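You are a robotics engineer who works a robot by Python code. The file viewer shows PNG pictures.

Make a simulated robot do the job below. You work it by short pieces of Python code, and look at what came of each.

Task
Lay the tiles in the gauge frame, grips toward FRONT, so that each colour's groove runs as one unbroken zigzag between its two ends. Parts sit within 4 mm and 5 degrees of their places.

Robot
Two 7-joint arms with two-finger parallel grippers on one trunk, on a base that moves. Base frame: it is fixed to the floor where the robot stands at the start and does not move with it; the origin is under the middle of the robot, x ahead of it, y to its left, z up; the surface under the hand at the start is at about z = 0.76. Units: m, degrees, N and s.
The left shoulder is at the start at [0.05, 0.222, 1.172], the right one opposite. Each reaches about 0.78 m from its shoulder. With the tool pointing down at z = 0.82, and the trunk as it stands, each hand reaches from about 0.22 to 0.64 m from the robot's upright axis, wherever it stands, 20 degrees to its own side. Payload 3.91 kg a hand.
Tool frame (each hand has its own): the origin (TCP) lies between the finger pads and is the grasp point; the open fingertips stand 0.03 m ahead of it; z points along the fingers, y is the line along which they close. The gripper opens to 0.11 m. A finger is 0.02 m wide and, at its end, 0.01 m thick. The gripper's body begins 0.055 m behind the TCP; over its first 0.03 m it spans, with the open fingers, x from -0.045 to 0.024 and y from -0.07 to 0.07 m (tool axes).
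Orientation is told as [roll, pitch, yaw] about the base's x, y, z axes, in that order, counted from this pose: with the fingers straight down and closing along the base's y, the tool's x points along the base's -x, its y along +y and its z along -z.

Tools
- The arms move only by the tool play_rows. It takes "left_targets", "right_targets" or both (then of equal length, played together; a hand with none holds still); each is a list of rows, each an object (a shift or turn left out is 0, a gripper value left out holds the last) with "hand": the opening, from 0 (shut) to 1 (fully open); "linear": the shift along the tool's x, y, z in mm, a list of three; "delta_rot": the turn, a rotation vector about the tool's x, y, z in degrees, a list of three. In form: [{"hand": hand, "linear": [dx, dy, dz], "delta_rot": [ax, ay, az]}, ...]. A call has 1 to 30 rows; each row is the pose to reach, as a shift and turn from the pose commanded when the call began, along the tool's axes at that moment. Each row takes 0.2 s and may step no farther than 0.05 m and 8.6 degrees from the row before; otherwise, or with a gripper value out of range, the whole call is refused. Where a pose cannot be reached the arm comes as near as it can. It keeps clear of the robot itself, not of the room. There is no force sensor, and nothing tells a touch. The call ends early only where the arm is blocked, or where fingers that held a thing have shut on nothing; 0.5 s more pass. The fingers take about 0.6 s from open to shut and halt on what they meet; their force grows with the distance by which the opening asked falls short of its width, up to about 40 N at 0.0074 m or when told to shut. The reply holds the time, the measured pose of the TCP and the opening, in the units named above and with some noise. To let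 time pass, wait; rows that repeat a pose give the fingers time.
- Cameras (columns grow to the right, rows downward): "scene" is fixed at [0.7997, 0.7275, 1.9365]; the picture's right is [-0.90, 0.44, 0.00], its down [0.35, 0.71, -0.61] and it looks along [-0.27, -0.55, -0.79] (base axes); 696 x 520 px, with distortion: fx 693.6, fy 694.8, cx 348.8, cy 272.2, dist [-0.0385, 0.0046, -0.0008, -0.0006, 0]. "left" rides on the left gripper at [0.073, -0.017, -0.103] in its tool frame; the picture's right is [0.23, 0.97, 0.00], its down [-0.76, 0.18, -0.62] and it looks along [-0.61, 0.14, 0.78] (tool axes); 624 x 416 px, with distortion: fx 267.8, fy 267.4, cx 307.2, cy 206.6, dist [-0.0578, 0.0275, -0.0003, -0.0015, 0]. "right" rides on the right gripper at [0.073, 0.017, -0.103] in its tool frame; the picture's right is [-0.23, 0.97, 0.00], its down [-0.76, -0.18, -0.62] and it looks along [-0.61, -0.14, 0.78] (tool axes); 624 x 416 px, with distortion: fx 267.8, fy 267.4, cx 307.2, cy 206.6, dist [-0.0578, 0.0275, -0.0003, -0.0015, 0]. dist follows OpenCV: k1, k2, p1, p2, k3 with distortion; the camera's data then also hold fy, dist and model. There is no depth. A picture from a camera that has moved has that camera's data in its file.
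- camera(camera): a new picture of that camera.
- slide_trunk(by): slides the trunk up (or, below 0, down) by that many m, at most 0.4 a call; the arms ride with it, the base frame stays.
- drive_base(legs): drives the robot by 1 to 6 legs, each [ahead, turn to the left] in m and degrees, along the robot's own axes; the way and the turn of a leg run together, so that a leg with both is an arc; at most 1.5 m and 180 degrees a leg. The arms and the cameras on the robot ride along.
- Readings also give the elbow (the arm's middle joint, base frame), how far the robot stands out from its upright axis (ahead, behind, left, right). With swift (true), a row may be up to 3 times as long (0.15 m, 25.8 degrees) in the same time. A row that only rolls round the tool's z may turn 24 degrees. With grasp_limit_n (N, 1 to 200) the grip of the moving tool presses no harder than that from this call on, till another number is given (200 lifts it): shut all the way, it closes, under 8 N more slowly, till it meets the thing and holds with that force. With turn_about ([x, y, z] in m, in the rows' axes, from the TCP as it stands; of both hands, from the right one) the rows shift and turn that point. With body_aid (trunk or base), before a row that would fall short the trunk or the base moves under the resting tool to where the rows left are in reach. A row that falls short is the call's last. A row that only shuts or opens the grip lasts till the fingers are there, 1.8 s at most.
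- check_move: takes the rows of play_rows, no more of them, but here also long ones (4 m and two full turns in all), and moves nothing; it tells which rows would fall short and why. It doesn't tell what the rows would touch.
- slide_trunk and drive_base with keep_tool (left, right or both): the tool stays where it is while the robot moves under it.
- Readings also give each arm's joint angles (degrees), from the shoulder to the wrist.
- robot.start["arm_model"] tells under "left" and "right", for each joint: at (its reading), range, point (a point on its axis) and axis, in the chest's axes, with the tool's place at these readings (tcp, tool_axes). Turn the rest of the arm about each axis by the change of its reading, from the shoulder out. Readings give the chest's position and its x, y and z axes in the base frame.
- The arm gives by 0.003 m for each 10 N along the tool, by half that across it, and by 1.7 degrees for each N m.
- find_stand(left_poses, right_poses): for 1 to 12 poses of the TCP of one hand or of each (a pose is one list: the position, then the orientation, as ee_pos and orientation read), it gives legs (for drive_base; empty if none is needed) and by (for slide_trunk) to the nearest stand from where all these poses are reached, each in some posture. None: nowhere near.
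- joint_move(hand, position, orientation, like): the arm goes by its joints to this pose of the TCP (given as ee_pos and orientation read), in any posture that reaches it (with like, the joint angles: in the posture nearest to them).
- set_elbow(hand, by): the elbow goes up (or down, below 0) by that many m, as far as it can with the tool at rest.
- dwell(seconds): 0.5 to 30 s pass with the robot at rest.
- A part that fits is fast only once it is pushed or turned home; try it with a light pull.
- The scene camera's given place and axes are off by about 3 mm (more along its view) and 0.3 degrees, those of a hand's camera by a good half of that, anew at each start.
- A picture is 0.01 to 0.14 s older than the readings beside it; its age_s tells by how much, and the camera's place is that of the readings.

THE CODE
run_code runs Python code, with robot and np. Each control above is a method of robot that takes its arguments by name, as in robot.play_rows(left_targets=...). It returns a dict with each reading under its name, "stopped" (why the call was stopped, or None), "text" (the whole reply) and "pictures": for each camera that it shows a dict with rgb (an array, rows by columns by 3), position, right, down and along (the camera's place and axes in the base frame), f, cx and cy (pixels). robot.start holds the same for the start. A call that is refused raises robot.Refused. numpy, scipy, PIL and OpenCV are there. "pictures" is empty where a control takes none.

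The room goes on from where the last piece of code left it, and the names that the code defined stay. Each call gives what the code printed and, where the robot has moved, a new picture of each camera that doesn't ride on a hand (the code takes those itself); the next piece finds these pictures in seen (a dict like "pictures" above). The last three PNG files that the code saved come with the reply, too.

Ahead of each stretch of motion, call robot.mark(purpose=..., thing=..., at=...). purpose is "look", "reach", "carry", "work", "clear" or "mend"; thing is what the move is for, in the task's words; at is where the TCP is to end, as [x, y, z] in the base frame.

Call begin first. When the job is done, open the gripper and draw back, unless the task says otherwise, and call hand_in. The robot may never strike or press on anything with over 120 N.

Request:
begin()

```text
The code runs in /workdir/runs/start0.
clock: 0.0
left_ee_pos: [0.3856, 0.1196, 1.059]
left_orientation: [-0.1, -0.1, 0.0]
left_finger_gap: 0.11
left_joint angles: [96.9, 38.3, -83.0, 112.7, -80.6, 98.3, -104.6]
left_elbow: [0.2933, 0.3892, 1.205]
right_ee_pos: [0.4398, -0.3178, 0.9757]
right_orientation: [0.0, 0.0, 0.0]
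right_finger_gap: 0.1101
right_joint angles: [-40.6, 145.6, 11.7, 101.6, 132.3, -48.3, 21.9]
right_elbow: [0.2289, -0.3851, 1.3477]
trunk travel left (down, up): [-0.414, 0.069]
robot x, y, heading: [-0.0009, 0.0008, 0.0]
stands out: [0.489, 0.293, 0.452, 0.456]
chest position: [0.0002, 0.0004, 1.1706]
chest axes: [[1.0, 0.0, 0.0], [0.0, 1.0, 0.0], [0.0, 0.0, 1.0]]
at 0 s; pictures: scene
```

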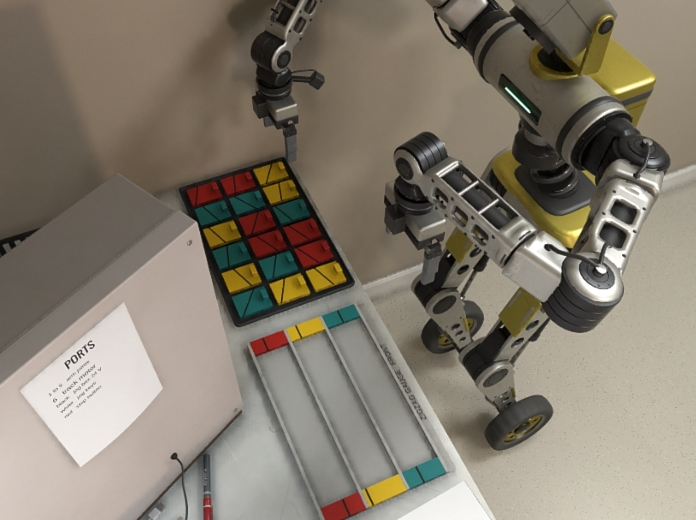

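```python
from PIL import Image
import cv2
print(robot.start.keys())
print(robot.start['text'])
print(robot.start['arm_model'])
P={}
for c in ['scene','left','right']:
    r=robot.camera(camera=c)
    p=r['pictures'][c]; P[c]=p
    print(c,{k:v for k,v in p.items() if k!='rgb'})
    Image.fromarray(p['rgb']).resize((p['rgb'].shape[1]*2,p['rgb'].shape[0]*2),Image.LANCZOS).save(c+'.png')
```

```text
dict_keys(['stopped', 'text', 'clock', 'left_ee_pos', 'left_orientation', 'left_finger_gap', 'left_joint angles', 'left_elbow', 'right_ee_pos', 'right_orientation', 'right_finger_gap', 'right_joint angles', 'right_elbow', 'trunk travel left (down, up)', 'robot x, y, heading', 'stands out', 'chest position', 'chest axes', 'pictures', 'arm_model'])
clock: 0.0
left_ee_pos: [0.3856, 0.1196, 1.059]
left_orientation: [-0.1, -0.1, 0.0]
left_finger_gap: 0.11
left_joint angles: [96.9, 38.3, -83.0, 112.7, -80.6, 98.3, -104.6]
left_elbow: [0.2933, 0.3892, 1.205]
right_ee_pos: [0.4398, -0.3178, 0.9757]
right_orientation: [0.0, 0.0, 0.0]
right_finger_gap: 0.1101
right_joint angles: [-40.6, 145.6, 11.7, 101.6, 132.3, -48.3, 21.9]
right_elbow: [0.2289, -0.3851, 1.3477]
trunk travel left (down, up): [-0.414, 0.069]
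robot x, y, heading: [-0.0009, 0.0008, 0.0]
stands out: [0.489, 0.293, 0.452, 0.456]
chest position: [0.0002, 0.0004, 1.1706]
chest axes: [[1.0, 0.0, 0.0], [0.0, 1.0, 0.0], [0.0, 0.0, 1.0]]
{'left': {'at': [96.93, 38.31, -82.96, 112.66, -80.62, 98.25, -104.62], 'range': [[-66.0, 170.0], [-23.0, 147.0], [-147.0, 147.0], [2.0, 144.0], [-164.0, 164.0], [-115.0, 115.0], [-172.0, 172.0]], 'point': [[0.05, 0.1578, 0.0], [0.05, 0.2222, 0.0], [0.1195, 0.2776, 0.0084], [0.2937, 0.3911, 0.0321], [0.3357, 0.3083, 0.0486], [0.3847, 0.1208, 0.0769], [0.3848, 0.1208, 0.0219]], 'axis': [[0.0, -1.0, 0.0], [-0.1206, 0.0, 0.9927], [-0.7789, -0.6199, -0.0946], [0.1951, -0.0962, -0.9761], [-0.2498, 0.9575, -0.1443], [0.9675, 0.2527, 0.0016], [-0.0017, 0.0004, 1.0]], 'slides': [False, False, False, False, False, False, False], 'tcp': [0.385, 0.1208, -0.1131], 'tool_axes': [[-1.0, -0.0004, -0.0017], [-0.0004, 1.0, -0.0004], [0.0017, -0.0004, -1.0]]}, 'right': {'at': [-40.63, 145.59, 11.74, 101.56, 132.31, -48.34, 21.85], 'range': [[-66.0, 170.0], [-23.0, 147.0], [-147.0, 147.0], [2.0, 144.0], [-164.0, 164.0], [-115.0, 115.0], [-172.0, 172.0]], 'point': [[0.05, -0.1578, 0.0], [0.05, -0.2222, 0.0], [0.098, -0.2727, 0.0559], [0.2262, -0.3871, 0.1753], [0.304, -0.3719, 0.1241], [0.4398, -0.3175, -0.006], [0.4398, -0.3175, -0.061]], 'axis': [[0.0, -1.0, 0.0], [-0.7589, 0.0, 0.6512], [0.5372, -0.5651, 0.6262], [0.2059, 0.8078, 0.5524], [0.6937, 0.2777, -0.6646], [0.3718, -0.9283, 0.0003], [0.0003, -0.0002, -1.0]], 'slides': [False, False, False, False, False, False, False], 'tcp': [0.4399, -0.3175, -0.196], 'tool_axes': [[-1.0, 0.0004, -0.0003], [0.0004, 1.0, -0.0002], [0.0003, -0.0002, -1.0]]}}
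scene {'position': array([0.7997, 0.7275, 1.9365]), 'right': array([-0.8973,  0.4414,  0.    ]), 'down': array([ 0.3503,  0.7121, -0.6085]), 'along': array([-0.2686, -0.546 , -0.7936]), 'f': 693.6, 'cx': 348.8, 'cy': 272.2, 'fy': 694.8, 'dist': array([-0.0385,  0.0046, -0.0008, -0.0006,  0.    ]), 'model': 'radial', 'age_s': 0.046}
left {'position': array([0.3105, 0.1032, 1.1621]), 'right': array([-2.279e-01,  9.737e-01, -5.000e-04]), 'down': array([0.7599, 0.1782, 0.6251]), 'along': array([ 0.6088,  0.1421, -0.7805]), 'f': 267.8, 'cx': 307.2, 'cy': 206.6, 'fy': 267.4, 'dist': array([-0.0578,  0.0275, -0.0003, -0.0015,  0.    ]), 'model': 'radial', 'age_s': 0.032}
right {'position': array([ 0.3665, -0.3   ,  1.0791]), 'right': array([ 2.285e-01,  9.736e-01, -5.000e-04]), 'down': array([ 0.7613, -0.1784,  0.6234]), 'along': array([ 0.6068, -0.1429, -0.7819]), 'f': 267.8, 'cx': 307.2, 'cy': 206.6, 'fy': 267.4, 'dist': array([-0.0578,  0.0275, -0.0003, -0.0015,  0.    ]), 'model': 'radial', 'age_s': 0.055}
at 0 s; pictures: scene.png, left.png, right.png
```

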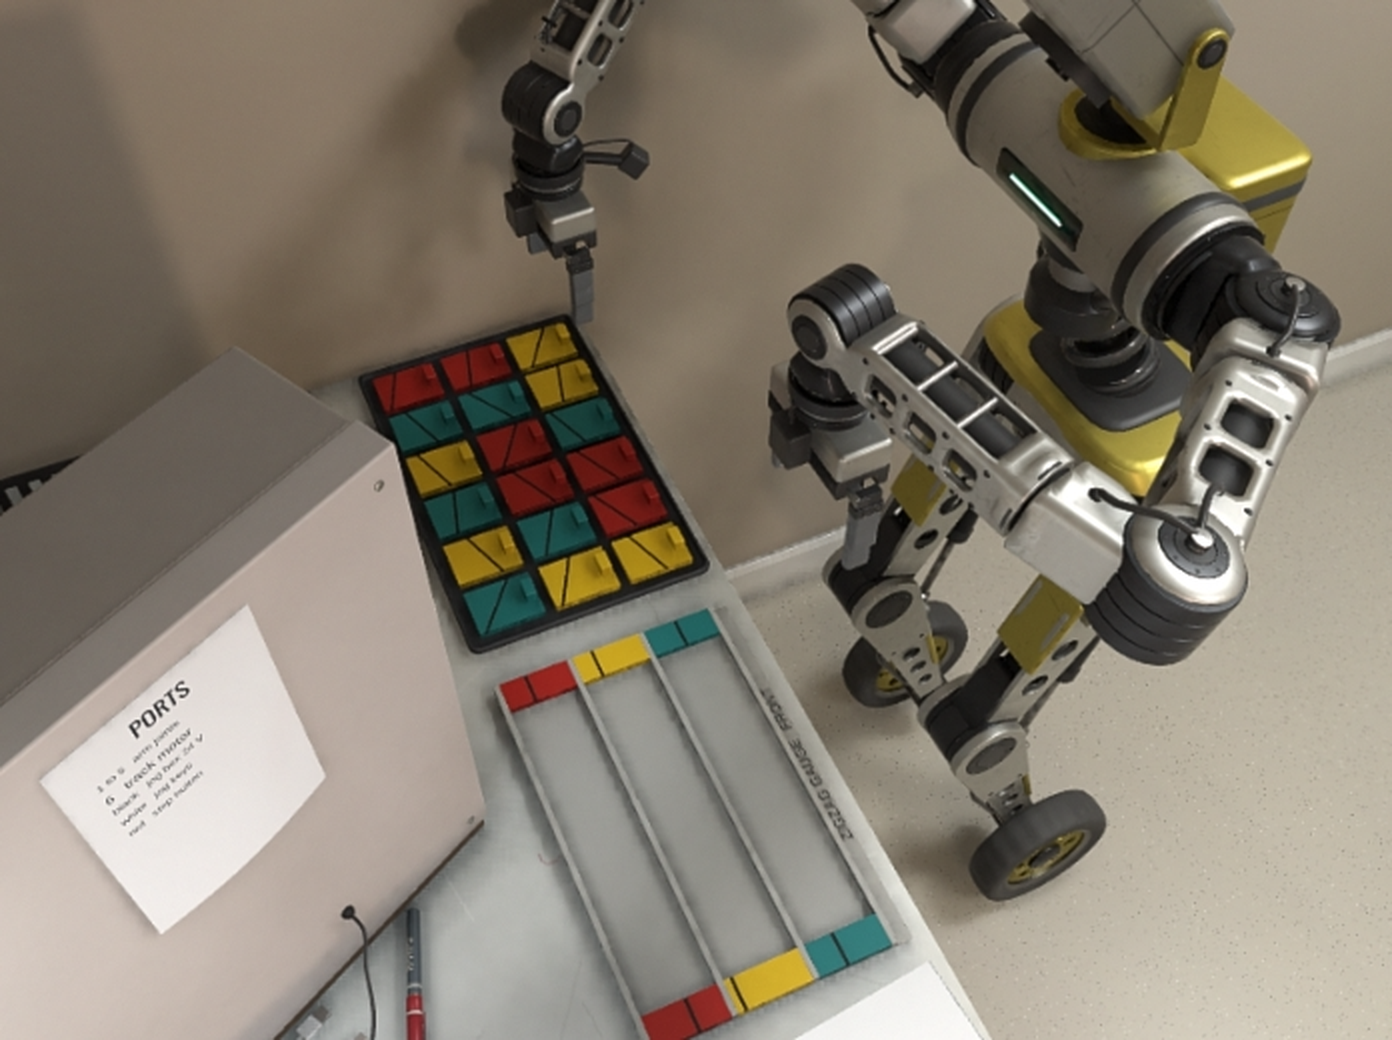

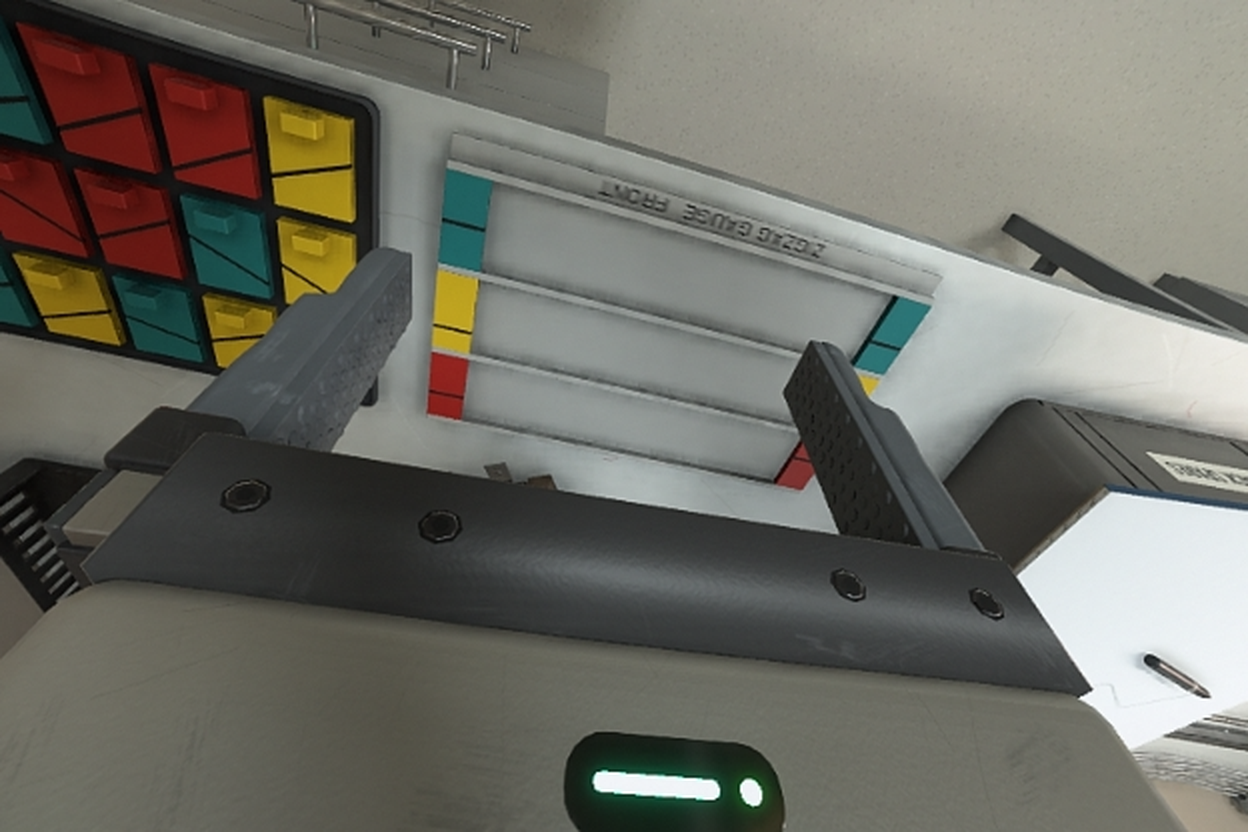

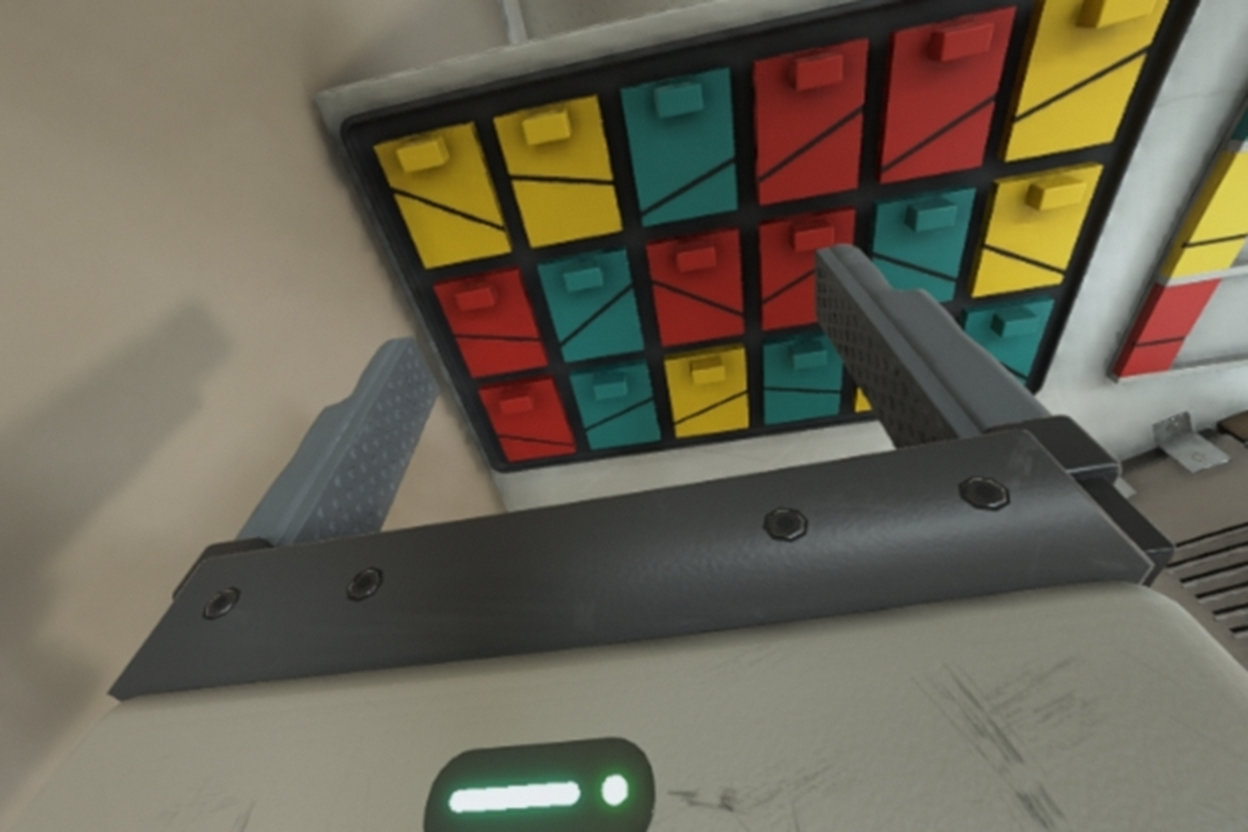

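```python
def Kd(p):
    return np.array([[p['f'],0,p['cx']],[0,p.get('fy',p['f']),p['cy']],[0,0,1]]),np.array(p['dist'],float)
def Rc(p):
    R=np.array([p['right'],p['down'],p['along']],float)
    u,s,vt=np.linalg.svd(R); return u@vt
def proj(p,X):
    X=np.asarray(X,float); sh=X.shape[:-1]
    c=(X.reshape(-1,3)-p['position'])@Rc(p).T
    x=c[:,0]/c[:,2]; y=c[:,1]/c[:,2]; k1,k2,p1,p2,k3=p['dist']
    r2=x*x+y*y; g=1+k1*r2+k2*r2*r2+k3*r2**3
    xd=x*g+2*p1*x*y+p2*(r2+2*x*x); yd=y*g+p1*(r2+2*y*y)+2*p2*x*y
    out=np.stack([p['f']*xd+p['cx'],p.get('fy',p['f'])*yd+p['cy']],-1)
    out[c[:,2]<=0]=-1e4
    return out.reshape(sh+(2,))
def ray(p,uv):
    K,d=Kd(p); uv=np.asarray(uv,float).reshape(-1,1,2)
    n=cv2.undistortPointsIter(uv,K,d,None,None,(3,50,1e-10)).reshape(-1,2)
    v=np.c_[n,np.ones(len(n))]@Rc(p)
    return v/np.linalg.norm(v,axis=1,keepdims=True)
def onz(p,uv,z):
    v=ray(p,uv); t=(z-p['position'][2])/v[:,2]
    return p['position']+v*t[:,None]
def tri(ps,uvs):
    A=np.zeros((3,3));b=np.zeros(3);L=[]
    for p,uv in zip(ps,uvs):
        v=ray(p,uv)[0];M=np.eye(3)-np.outer(v,v);A+=M;b+=M@p['position'];L.append((M,p['position']))
    X=np.linalg.solve(A,b)
    return X,[np.linalg.norm(M@(X-o)) for M,o in L]
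def ortho(p,x0,x1,y0,y1,z,res=0.0005,rgb=None):
    # view from the robot: up = +x, left = +y
    xs=np.arange(x1,x0,-res); ys=np.arange(y1,y0,-res)
    X,Y=np.meshgrid(xs,ys,indexing='ij')
    uv=proj(p,np.stack([X,Y,np.full_like(X,z)],-1)).astype(np.float32)
    return cv2.remap(p['rgb'] if rgb is None else rgb,uv[...,0],uv[...,1],cv2.INTER_CUBIC)
def grid(im,x1,y1,res,step=0.05):
    im=im.copy();H,W=im.shape[:2]
    for x in np.arange(np.floor(x1/step)*step,x1-H*res,-step):
        r=int(round((x1-x)/res)); cv2.line(im,(0,r),(12,r),(255,0,255),1); cv2.putText(im,'%.2f'%x,(14,r+4),0,0.4,(255,0,255),1)
    for y in np.arange(np.floor(y1/step)*step,y1-W*res,-step):
        c=int(round((y1-y)/res)); cv2.line(im,(c,0),(c,12),(255,0,255),1); cv2.putText(im,'%.2f'%y,(c-15,24),0,0.4,(255,0,255),1)
    return im
def save(im,n): Image.fromarray(np.clip(im,0,255).astype(np.uint8)).save(n)
def avgpic(c,n=8):
    ps=[robot.camera(camera=c)['pictures'][c] for i in range(n)]
    p=dict(ps[-1]); p['rgb']=np.mean([q['rgb'].astype(np.float32) for q in ps],0)
    for k in ['position','right','down','along']: p[k]=np.mean([q[k] for q in ps],0)
    return p
A0={c:avgpic(c,6) for c in ['scene','left','right']}
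for c in A0:
    print(c,A0[c]['position'])
    save(grid(ortho(A0[c],0.25,0.7,-0.45,0.45,0.77,0.0006),0.7,0.45,0.0006),'o_'+c+'.png')
print(robot.camera(camera='scene')['text'])
```

```text
scene [0.7997 0.7275 1.9365]
left [0.3105 0.1032 1.1621]
right [ 0.3665 -0.3     1.0791]
taken
at 0 s; pictures: o_scene.png, o_left.png, o_right.png
```

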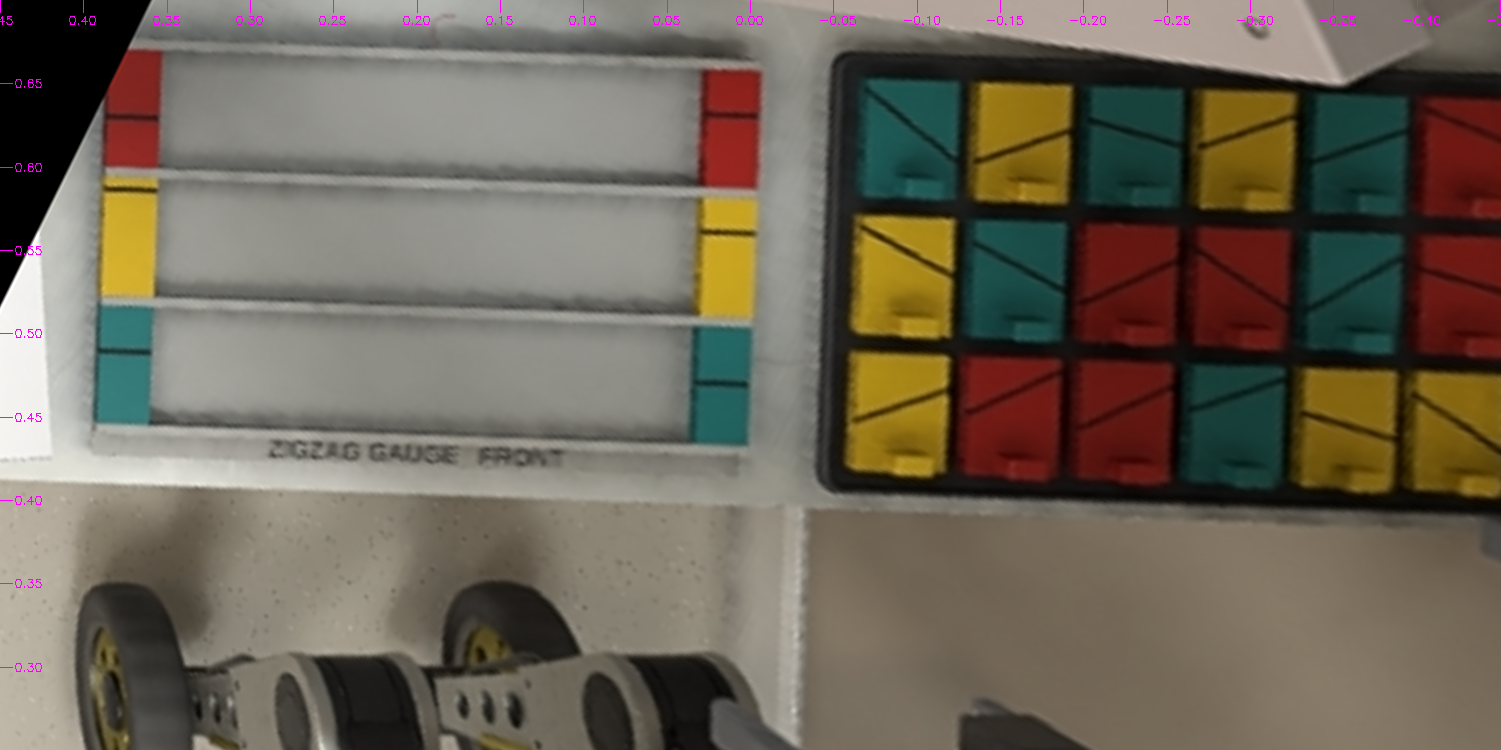

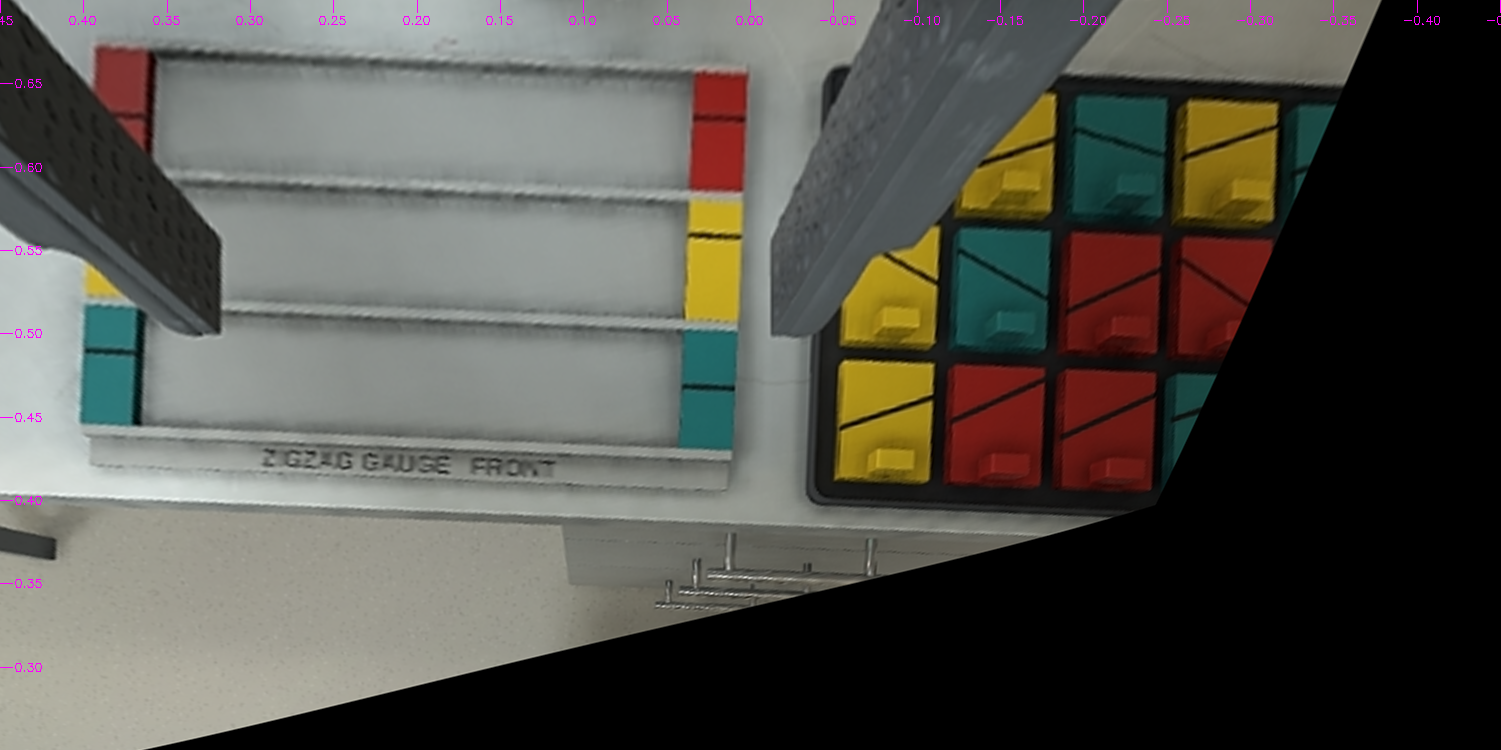

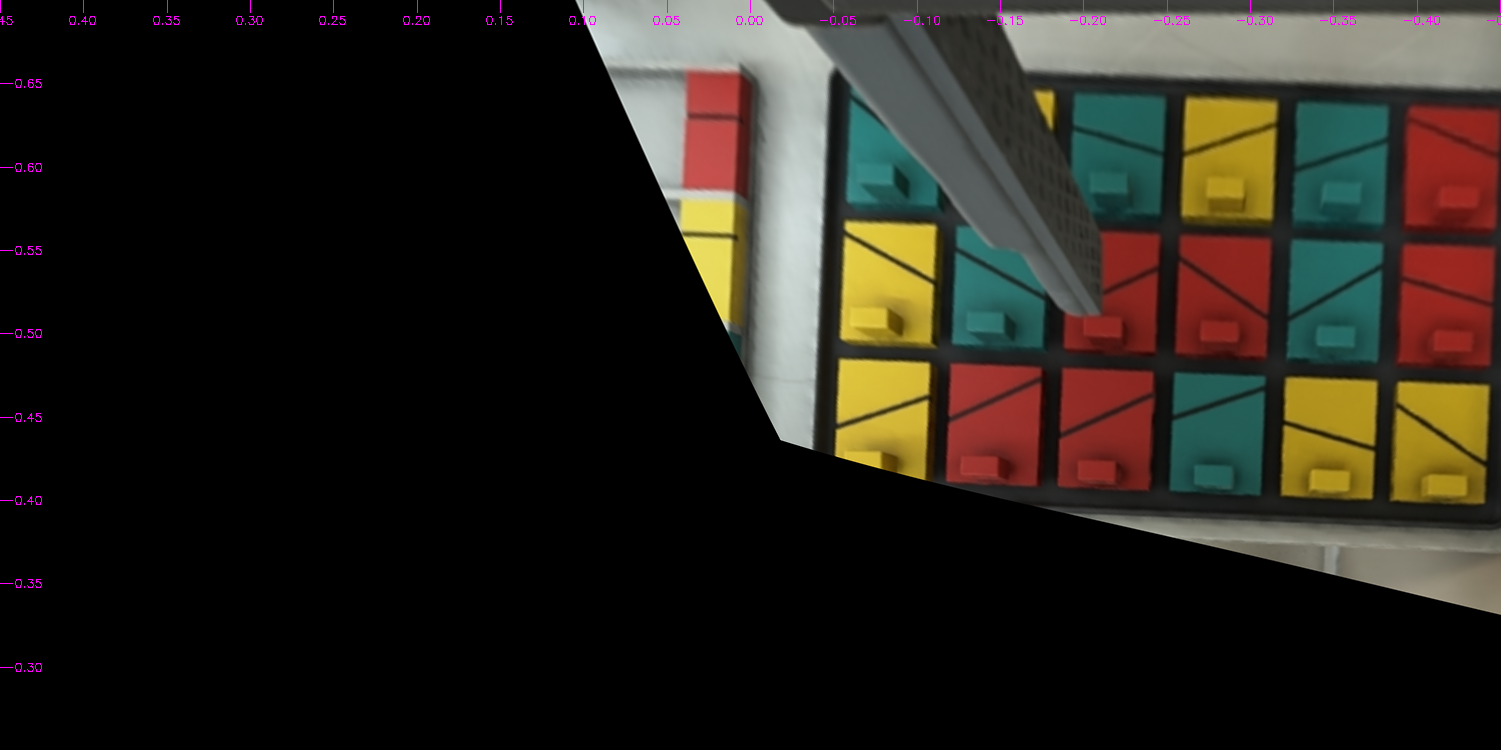

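```python
def crop(p,u0,v0,u1,v1,s=6,gain=1.0):
    im=np.clip(p['rgb'][v0:v1,u0:u1].astype(np.float32)*gain,0,255)
    im=cv2.resize(im,None,fx=s,fy=s,interpolation=cv2.INTER_CUBIC)
    im=np.clip(im,0,255).astype(np.uint8).copy()
    for u in range((u0//10+1)*10,u1,10):
        c=int((u-u0+0.5)*s); cv2.line(im,(c,0),(c,8),(255,0,255),1)
        if u%20==0: cv2.putText(im,str(u),(c-12,20),0,0.4,(255,0,255),1)
    for v in range((v0//10+1)*10,v1,10):
        r=int((v-v0+0.5)*s); cv2.line(im,(0,r),(8,r),(255,0,255),1)
        if v%20==0: cv2.putText(im,str(v),(10,r+4),0,0.4,(255,0,255),1)
    return im
save(crop(A0['right'],400,0,624,200,6),'a.png')
save(crop(A0['left'],60,20,280,220,6),'b.png')
save(crop(A0['scene'],210,230,380,370,8),'c.png')
```

```text
at 0 s; pictures: a.png, b.png, c.png
```

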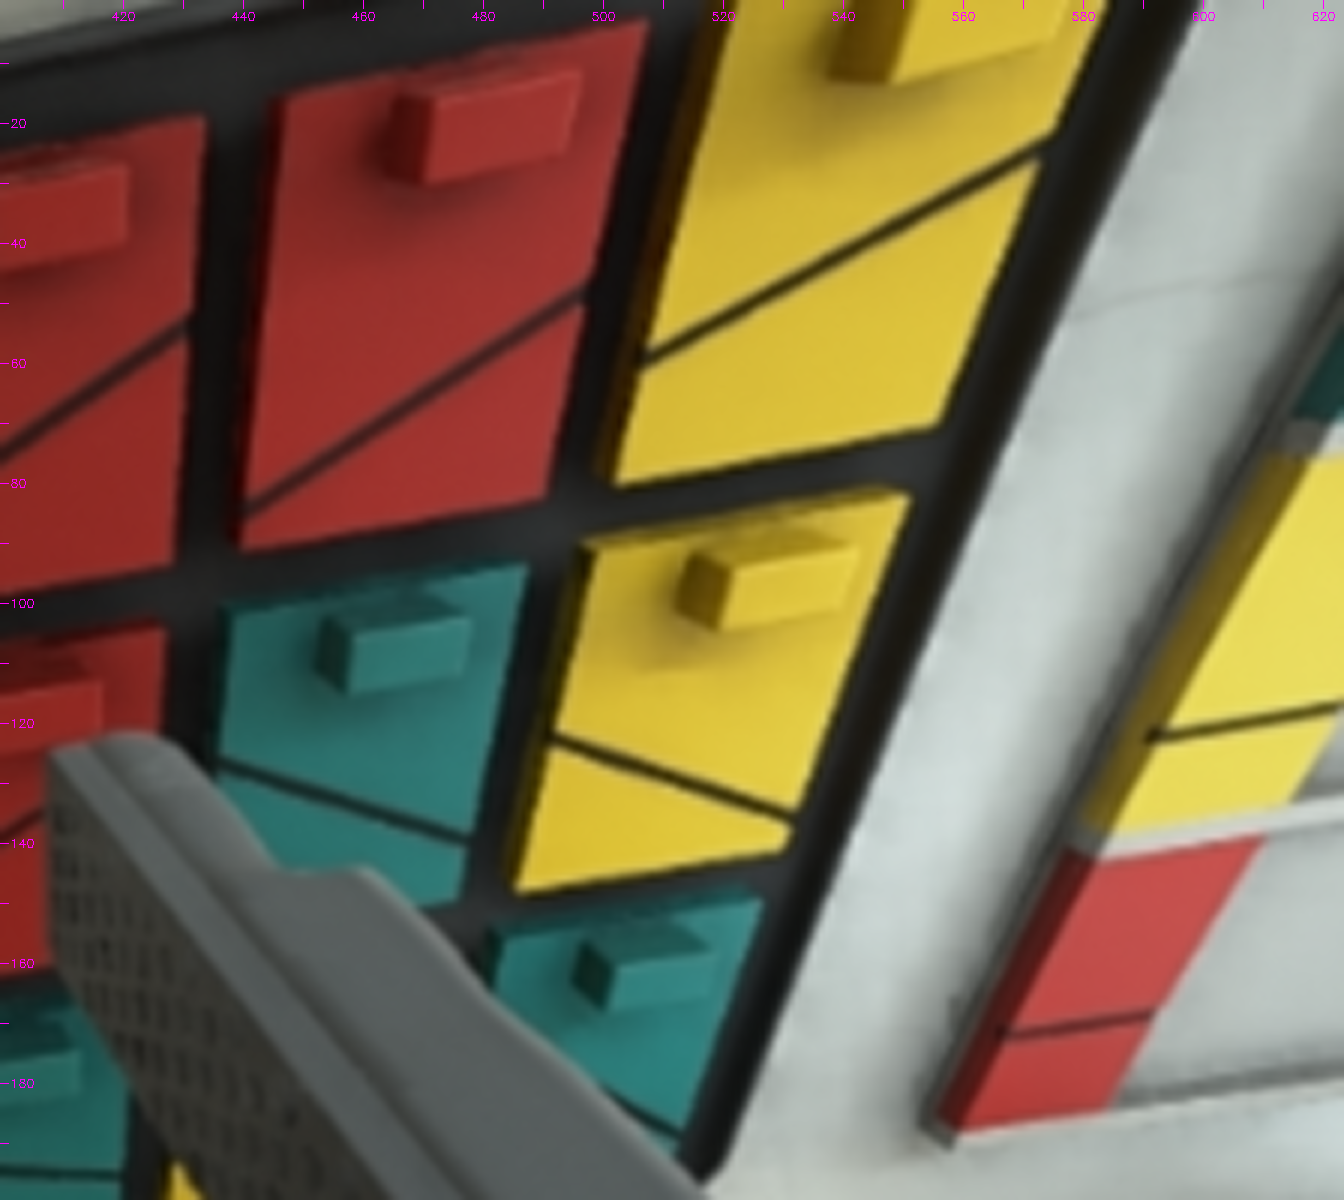

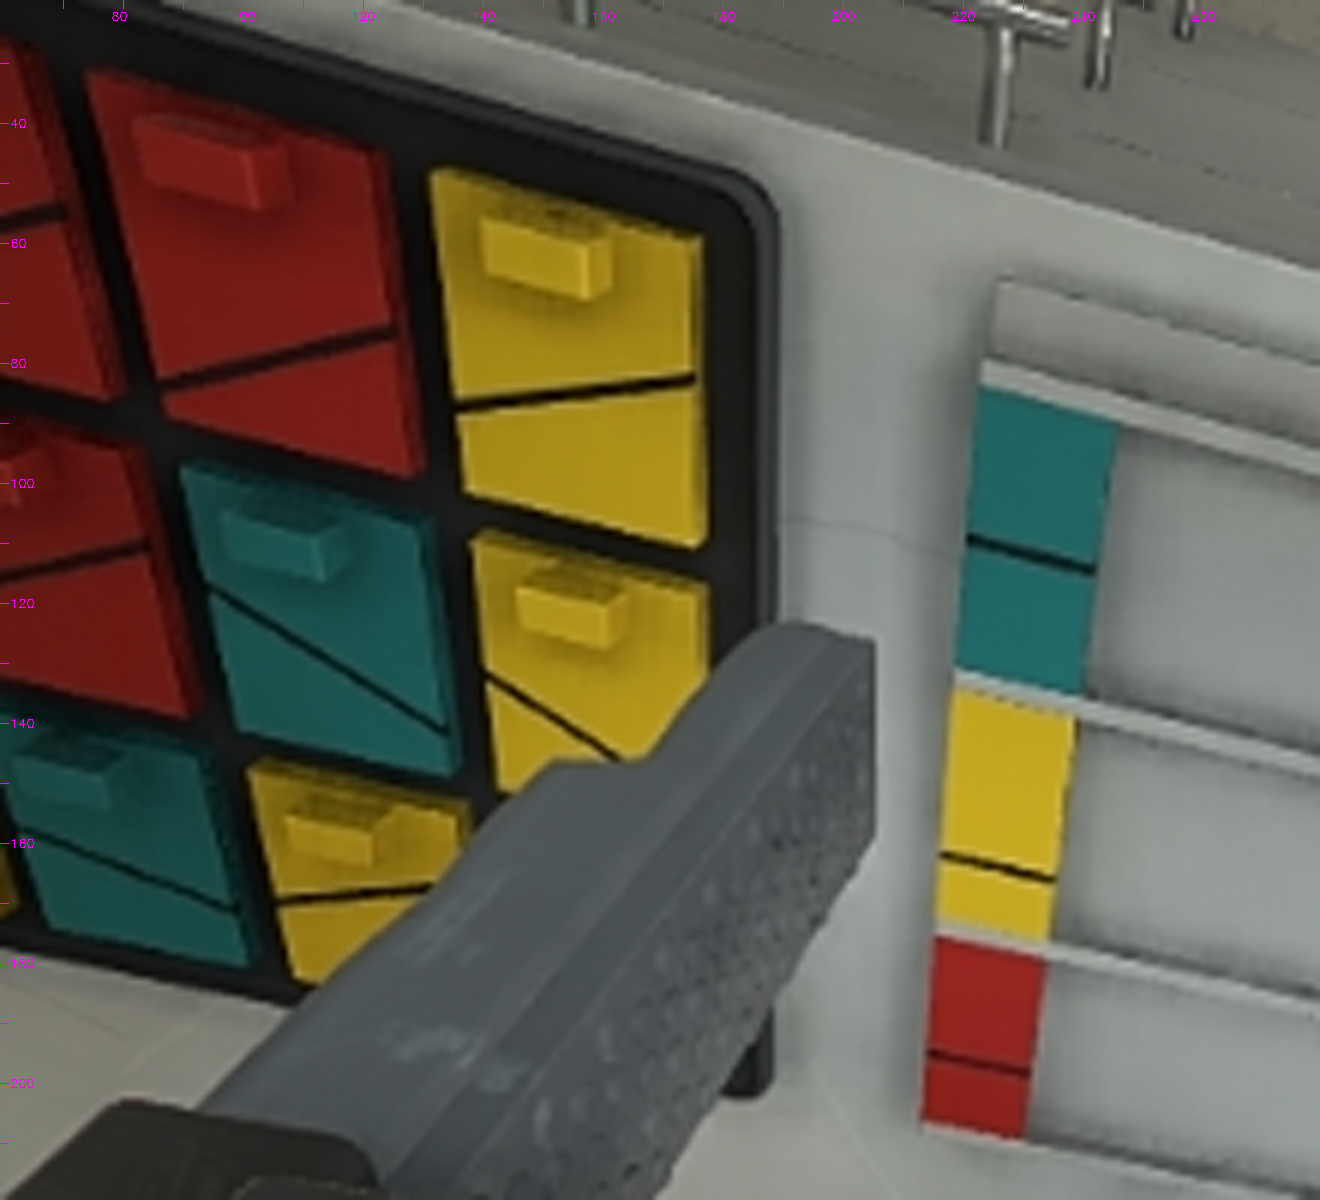

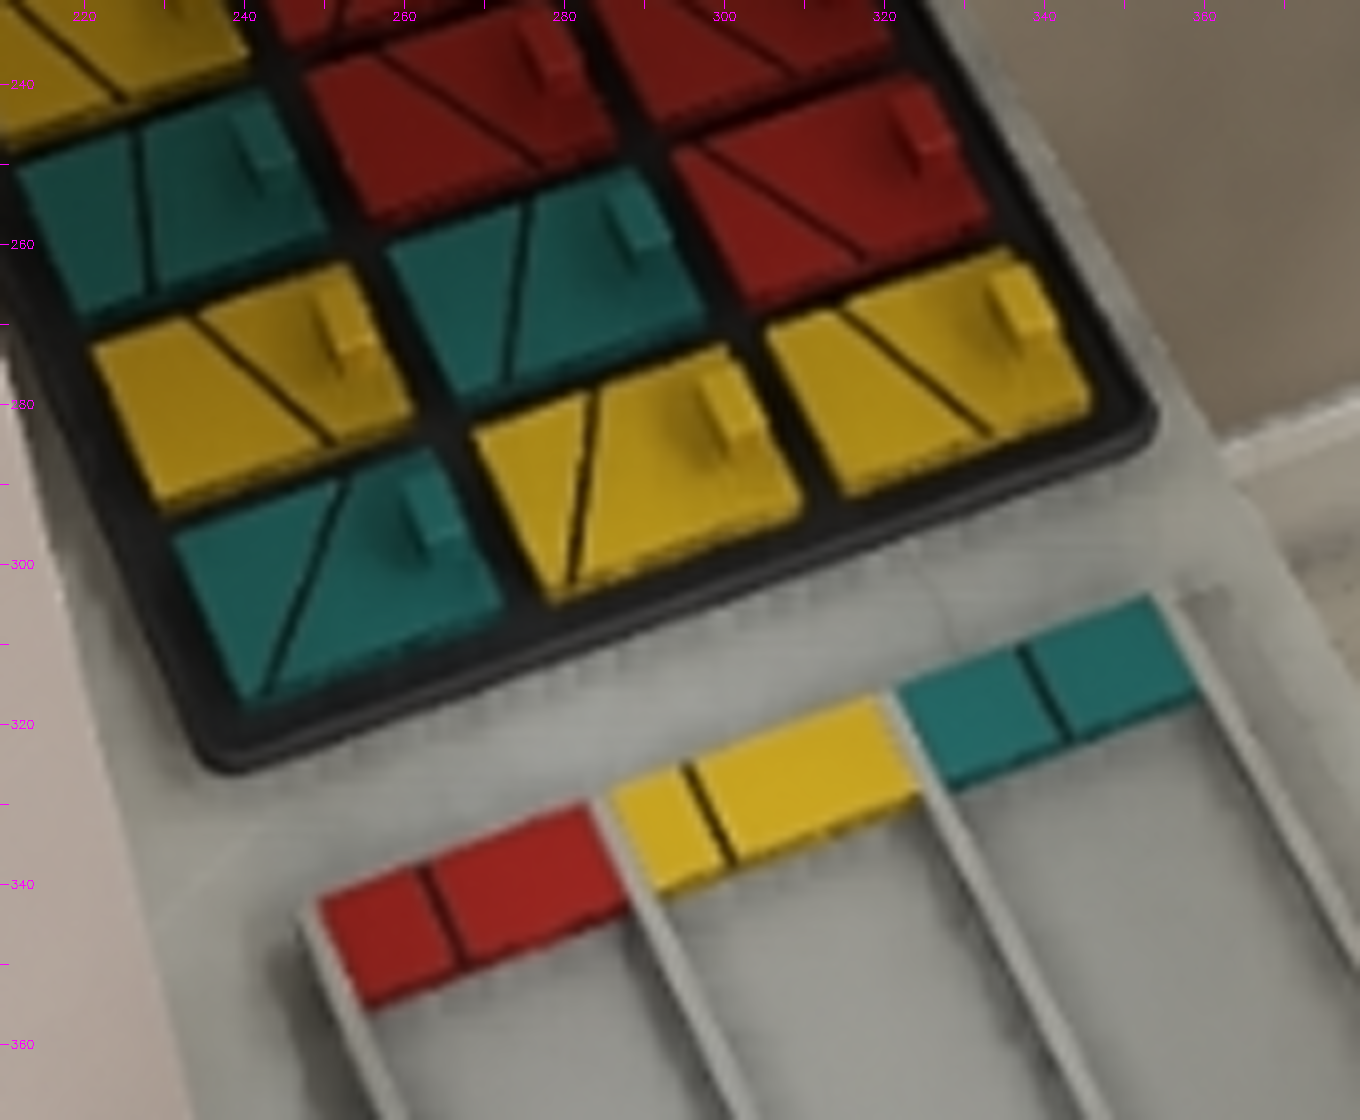

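```python
cr=lambda x,y:(400+x/6-.5,0+y/6-.5)
cl=lambda x,y:(60+x/6-.5,20+y/6-.5)
cs=lambda x,y:(210+x/8-.5,230+y/8-.5)
np.set_printoptions(precision=4,suppress=True,linewidth=160)
pts={'y far -y':((617,487),(465,491)),'y far +y':((938,424),(697,547)),
'groove -y':((645,361),(456,408)),'groove +y':((1046,145),(694,380)),
'y2 far -y':((515,893),(499,790)),'y2 near -y':((597,549),(472,539)),'y2 near +y':((910,497),(698,590)),
'g -y near':((733,566),(517,586)),'g +y near':((860,541),(604,606)),'g +y far':((845,605),(606,649)),'g -y far':((722,630),(520,628)),
'red -y near':((1093,859),(934,936)),'red +y near':((1267,835),(1046,956)),'red +y far':((1110,1108),(1026,1140)),'red -y far':((957,1133),(921,1121))}
for k,(a,b) in pts.items():
    X,e=tri([A0['right'],A0['left']],[cr(*a),cl(*b)])
    uv=proj(A0['scene'],X)
    print(k,X,np.round(e,4),(uv-[210,230]+.5)*8)
```

```text
y far -y [ 0.4814 -0.109   0.7725] [0.0006 0.0006] [797.7638 345.9554]
y far +y [ 0.4835 -0.0549  0.7719] [0.0006 0.0006] [876.2401 499.0047]
groove -y [ 0.4613 -0.1082  0.7722] [0.0001 0.0001] [868.2087 322.1694]
groove +y [ 0.4433 -0.0532  0.7718] [0.0004 0.0004] [1019.2207  448.8977]
y2 far -y [ 0.5639 -0.1127  0.7716] [0.0004 0.0004] [503.3722 448.9264]
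y2 near -y [ 0.4932 -0.1095  0.7715] [0.0001 0.0001] [756.4833 362.4533]
y2 near +y [ 0.4952 -0.0556  0.7717] [0.001 0.001] [833.9756 514.1419]
g -y near [ 0.4963 -0.0931  0.785 ] [0.0001 0.0001] [768.5544 380.296 ]
g +y near [ 0.4965 -0.0725  0.7857] [0.0001 0.0001] [800.1749 436.2616]
g +y far [ 0.5073 -0.0726  0.7868] [0. 0.] [761.5615 448.2705]
g -y far [ 0.507  -0.0932  0.7863] [0.0003 0.0003] [730.5172 391.5646]
red -y near [0.5827 0.0052 0.7735] [0.0003 0.0003] [613.8783 815.4978]
red +y near [0.5839 0.0368 0.7732] [0.0008 0.0008] [660.2446 915.6658]
red +y far [0.6536 0.035  0.7735] [0.0001 0.0001] [ 392.4656 1018.0148]
red -y far [0.6534 0.0025 0.7734] [0.0001 0.0001] [344.0794 914.4308]
at 0 s; pictures: none, as the robot has not moved
```

```python
res=0.00035
for c in A0:
    im=ortho(A0[c],0.38,0.68,-0.47,0.06,0.772,res)
    save(grid(np.clip(im*1.3,0,255).astype(np.uint8),0.68,0.06,res,0.02),'o_'+c+'.png')
```

```text
at 0 s; pictures: o_scene.png, o_left.png, o_right.png
```

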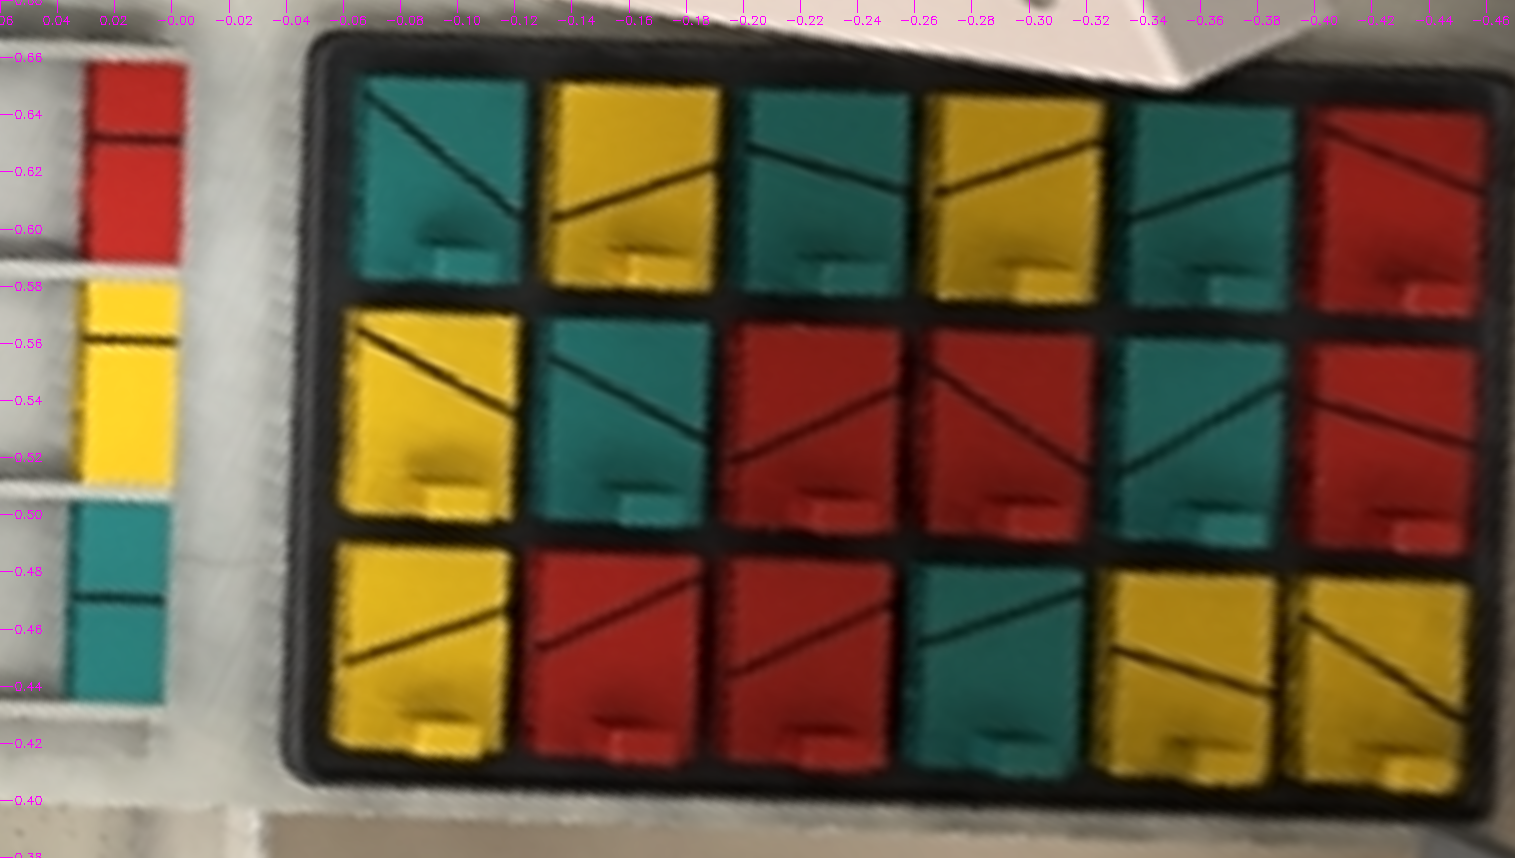

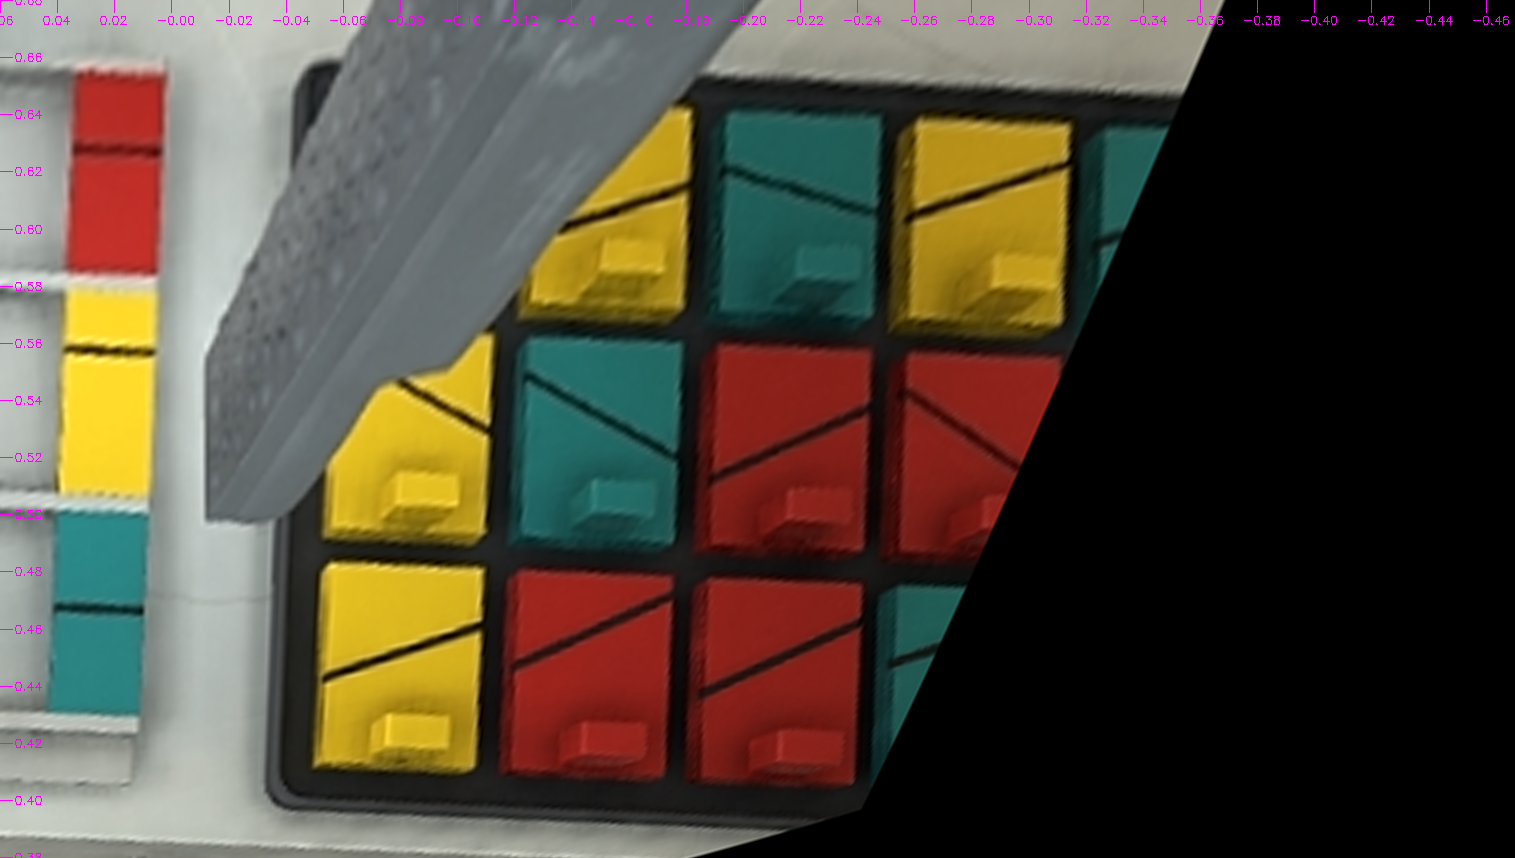

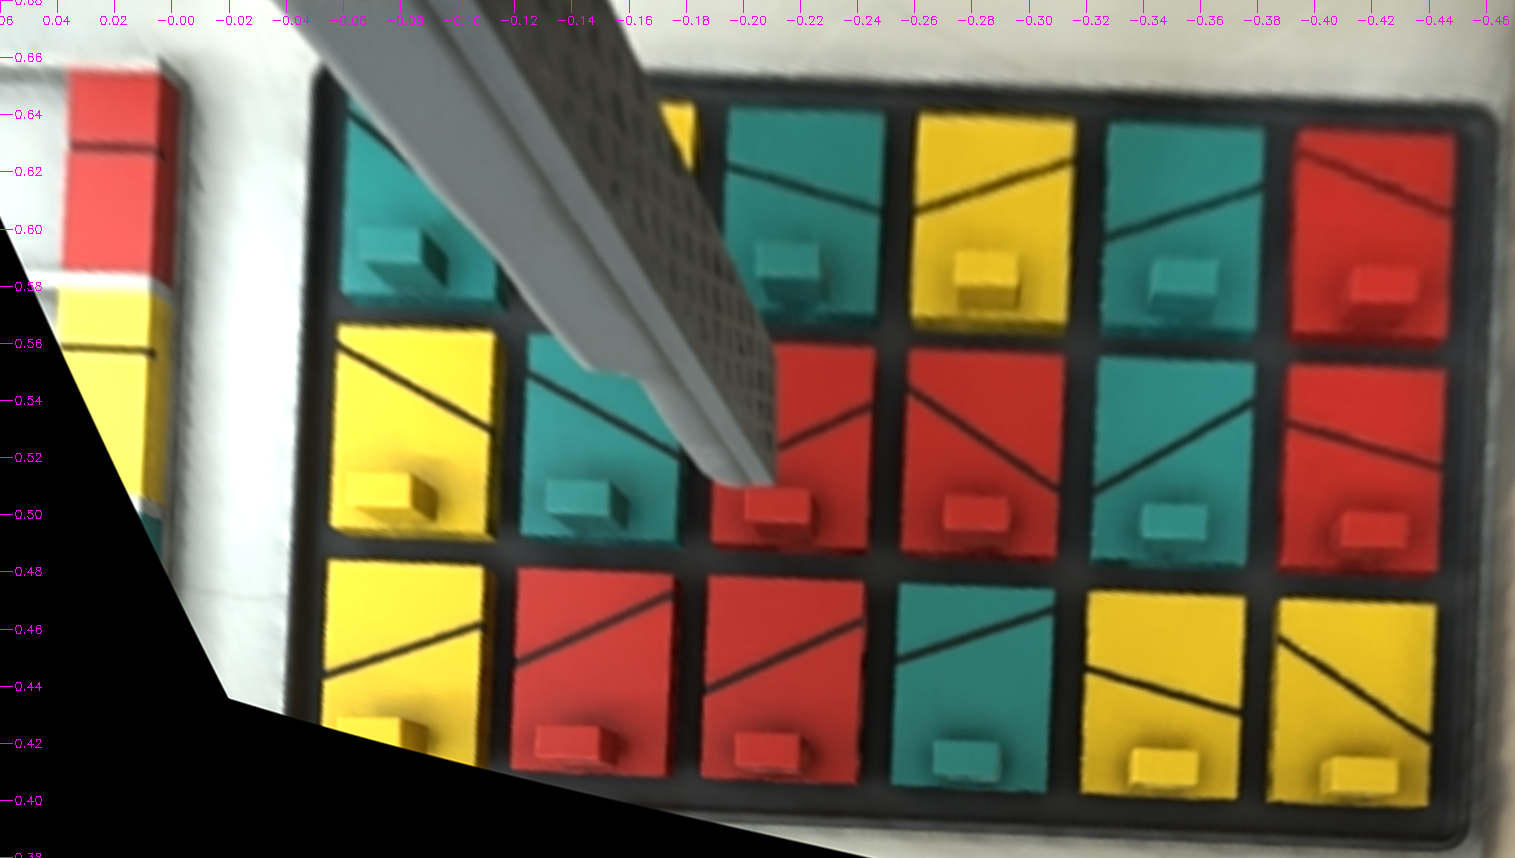

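```python
S=A0['scene']
print('baseboard',onz(S,[(368,296),(415,279),(690,180),(668,190)],0.0))
print('box bottom',onz(S,[(242,413),(140,518),(200,455)],0.76))
for z in [1.1,1.15,1.2,1.25,1.3]: print(z,onz(S,[(197,221),(180,210),(118,174)],z))
print('wheels',onz(S,[(520,425),(453,330)],0.1))
save(grid(ortho(A0['left'],0.2,0.9,-0.2,1.0,0.76,0.001).clip(0,255).astype(np.uint8),0.9,1.0,0.001,0.1),'a.png')
Z=0.805
trayposes=[[0.42,-0.08,Z,0,0,-2],[0.408,-0.412,Z,0,0,-2],[0.585,-0.086,Z,0,0,-2],[0.572,-0.42,Z,0,0,-2]]
frameposes=[[0.44,0.068,Z,0,0,-2],[0.452,0.338,Z,0,0,-2],[0.593,0.062,Z,0,0,-2],[0.605,0.332,Z,0,0,-2]]
for h in ['left','right']:
    print(h,robot.find_stand(**{h+'_poses':trayposes+frameposes})['text'])
```

```text
baseboard [[ 0.1305 -0.4837  0.    ]
 [-0.0501 -0.4759  0.    ]
 [-1.2714 -0.4196 -0.    ]
 [-1.1532 -0.4161  0.    ]]
box bottom [[0.7241 0.1254 0.76  ]
 [0.9496 0.2319 0.76  ]
 [0.8211 0.1693 0.76  ]]
1.1 [[ 0.6905 -0.0493  1.1   ]
 [ 0.7078 -0.0846  1.1   ]
 [ 0.7779 -0.2122  1.1   ]]
1.15 [[ 0.697  -0.0029  1.15  ]
 [ 0.7133 -0.0361  1.15  ]
 [ 0.7792 -0.156   1.15  ]]
1.2 [[ 0.7035  0.0435  1.2   ]
 [ 0.7188  0.0125  1.2   ]
 [ 0.7805 -0.0998  1.2   ]]
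1.25 [[ 0.7101  0.09    1.25  ]
 [ 0.7243  0.061   1.25  ]
 [ 0.7818 -0.0437  1.25  ]]
1.3 [[0.7166 0.1364 1.3   ]
 [0.7298 0.1096 1.3   ]
 [0.7831 0.0125 1.3   ]]
wheels [[-0.0191  0.1753  0.1   ]
 [-0.0147 -0.1866  0.1   ]]
left legs: [[0.0, -90.0], [0.075, 0.0], [0.0, 30.0]]
by: -0.1
right legs: [[0.0, 45.0], [0.1061, 0.0], [0.0, 15.0]]
by: 0.0
at 0 s; pictures: scene, a.png
```

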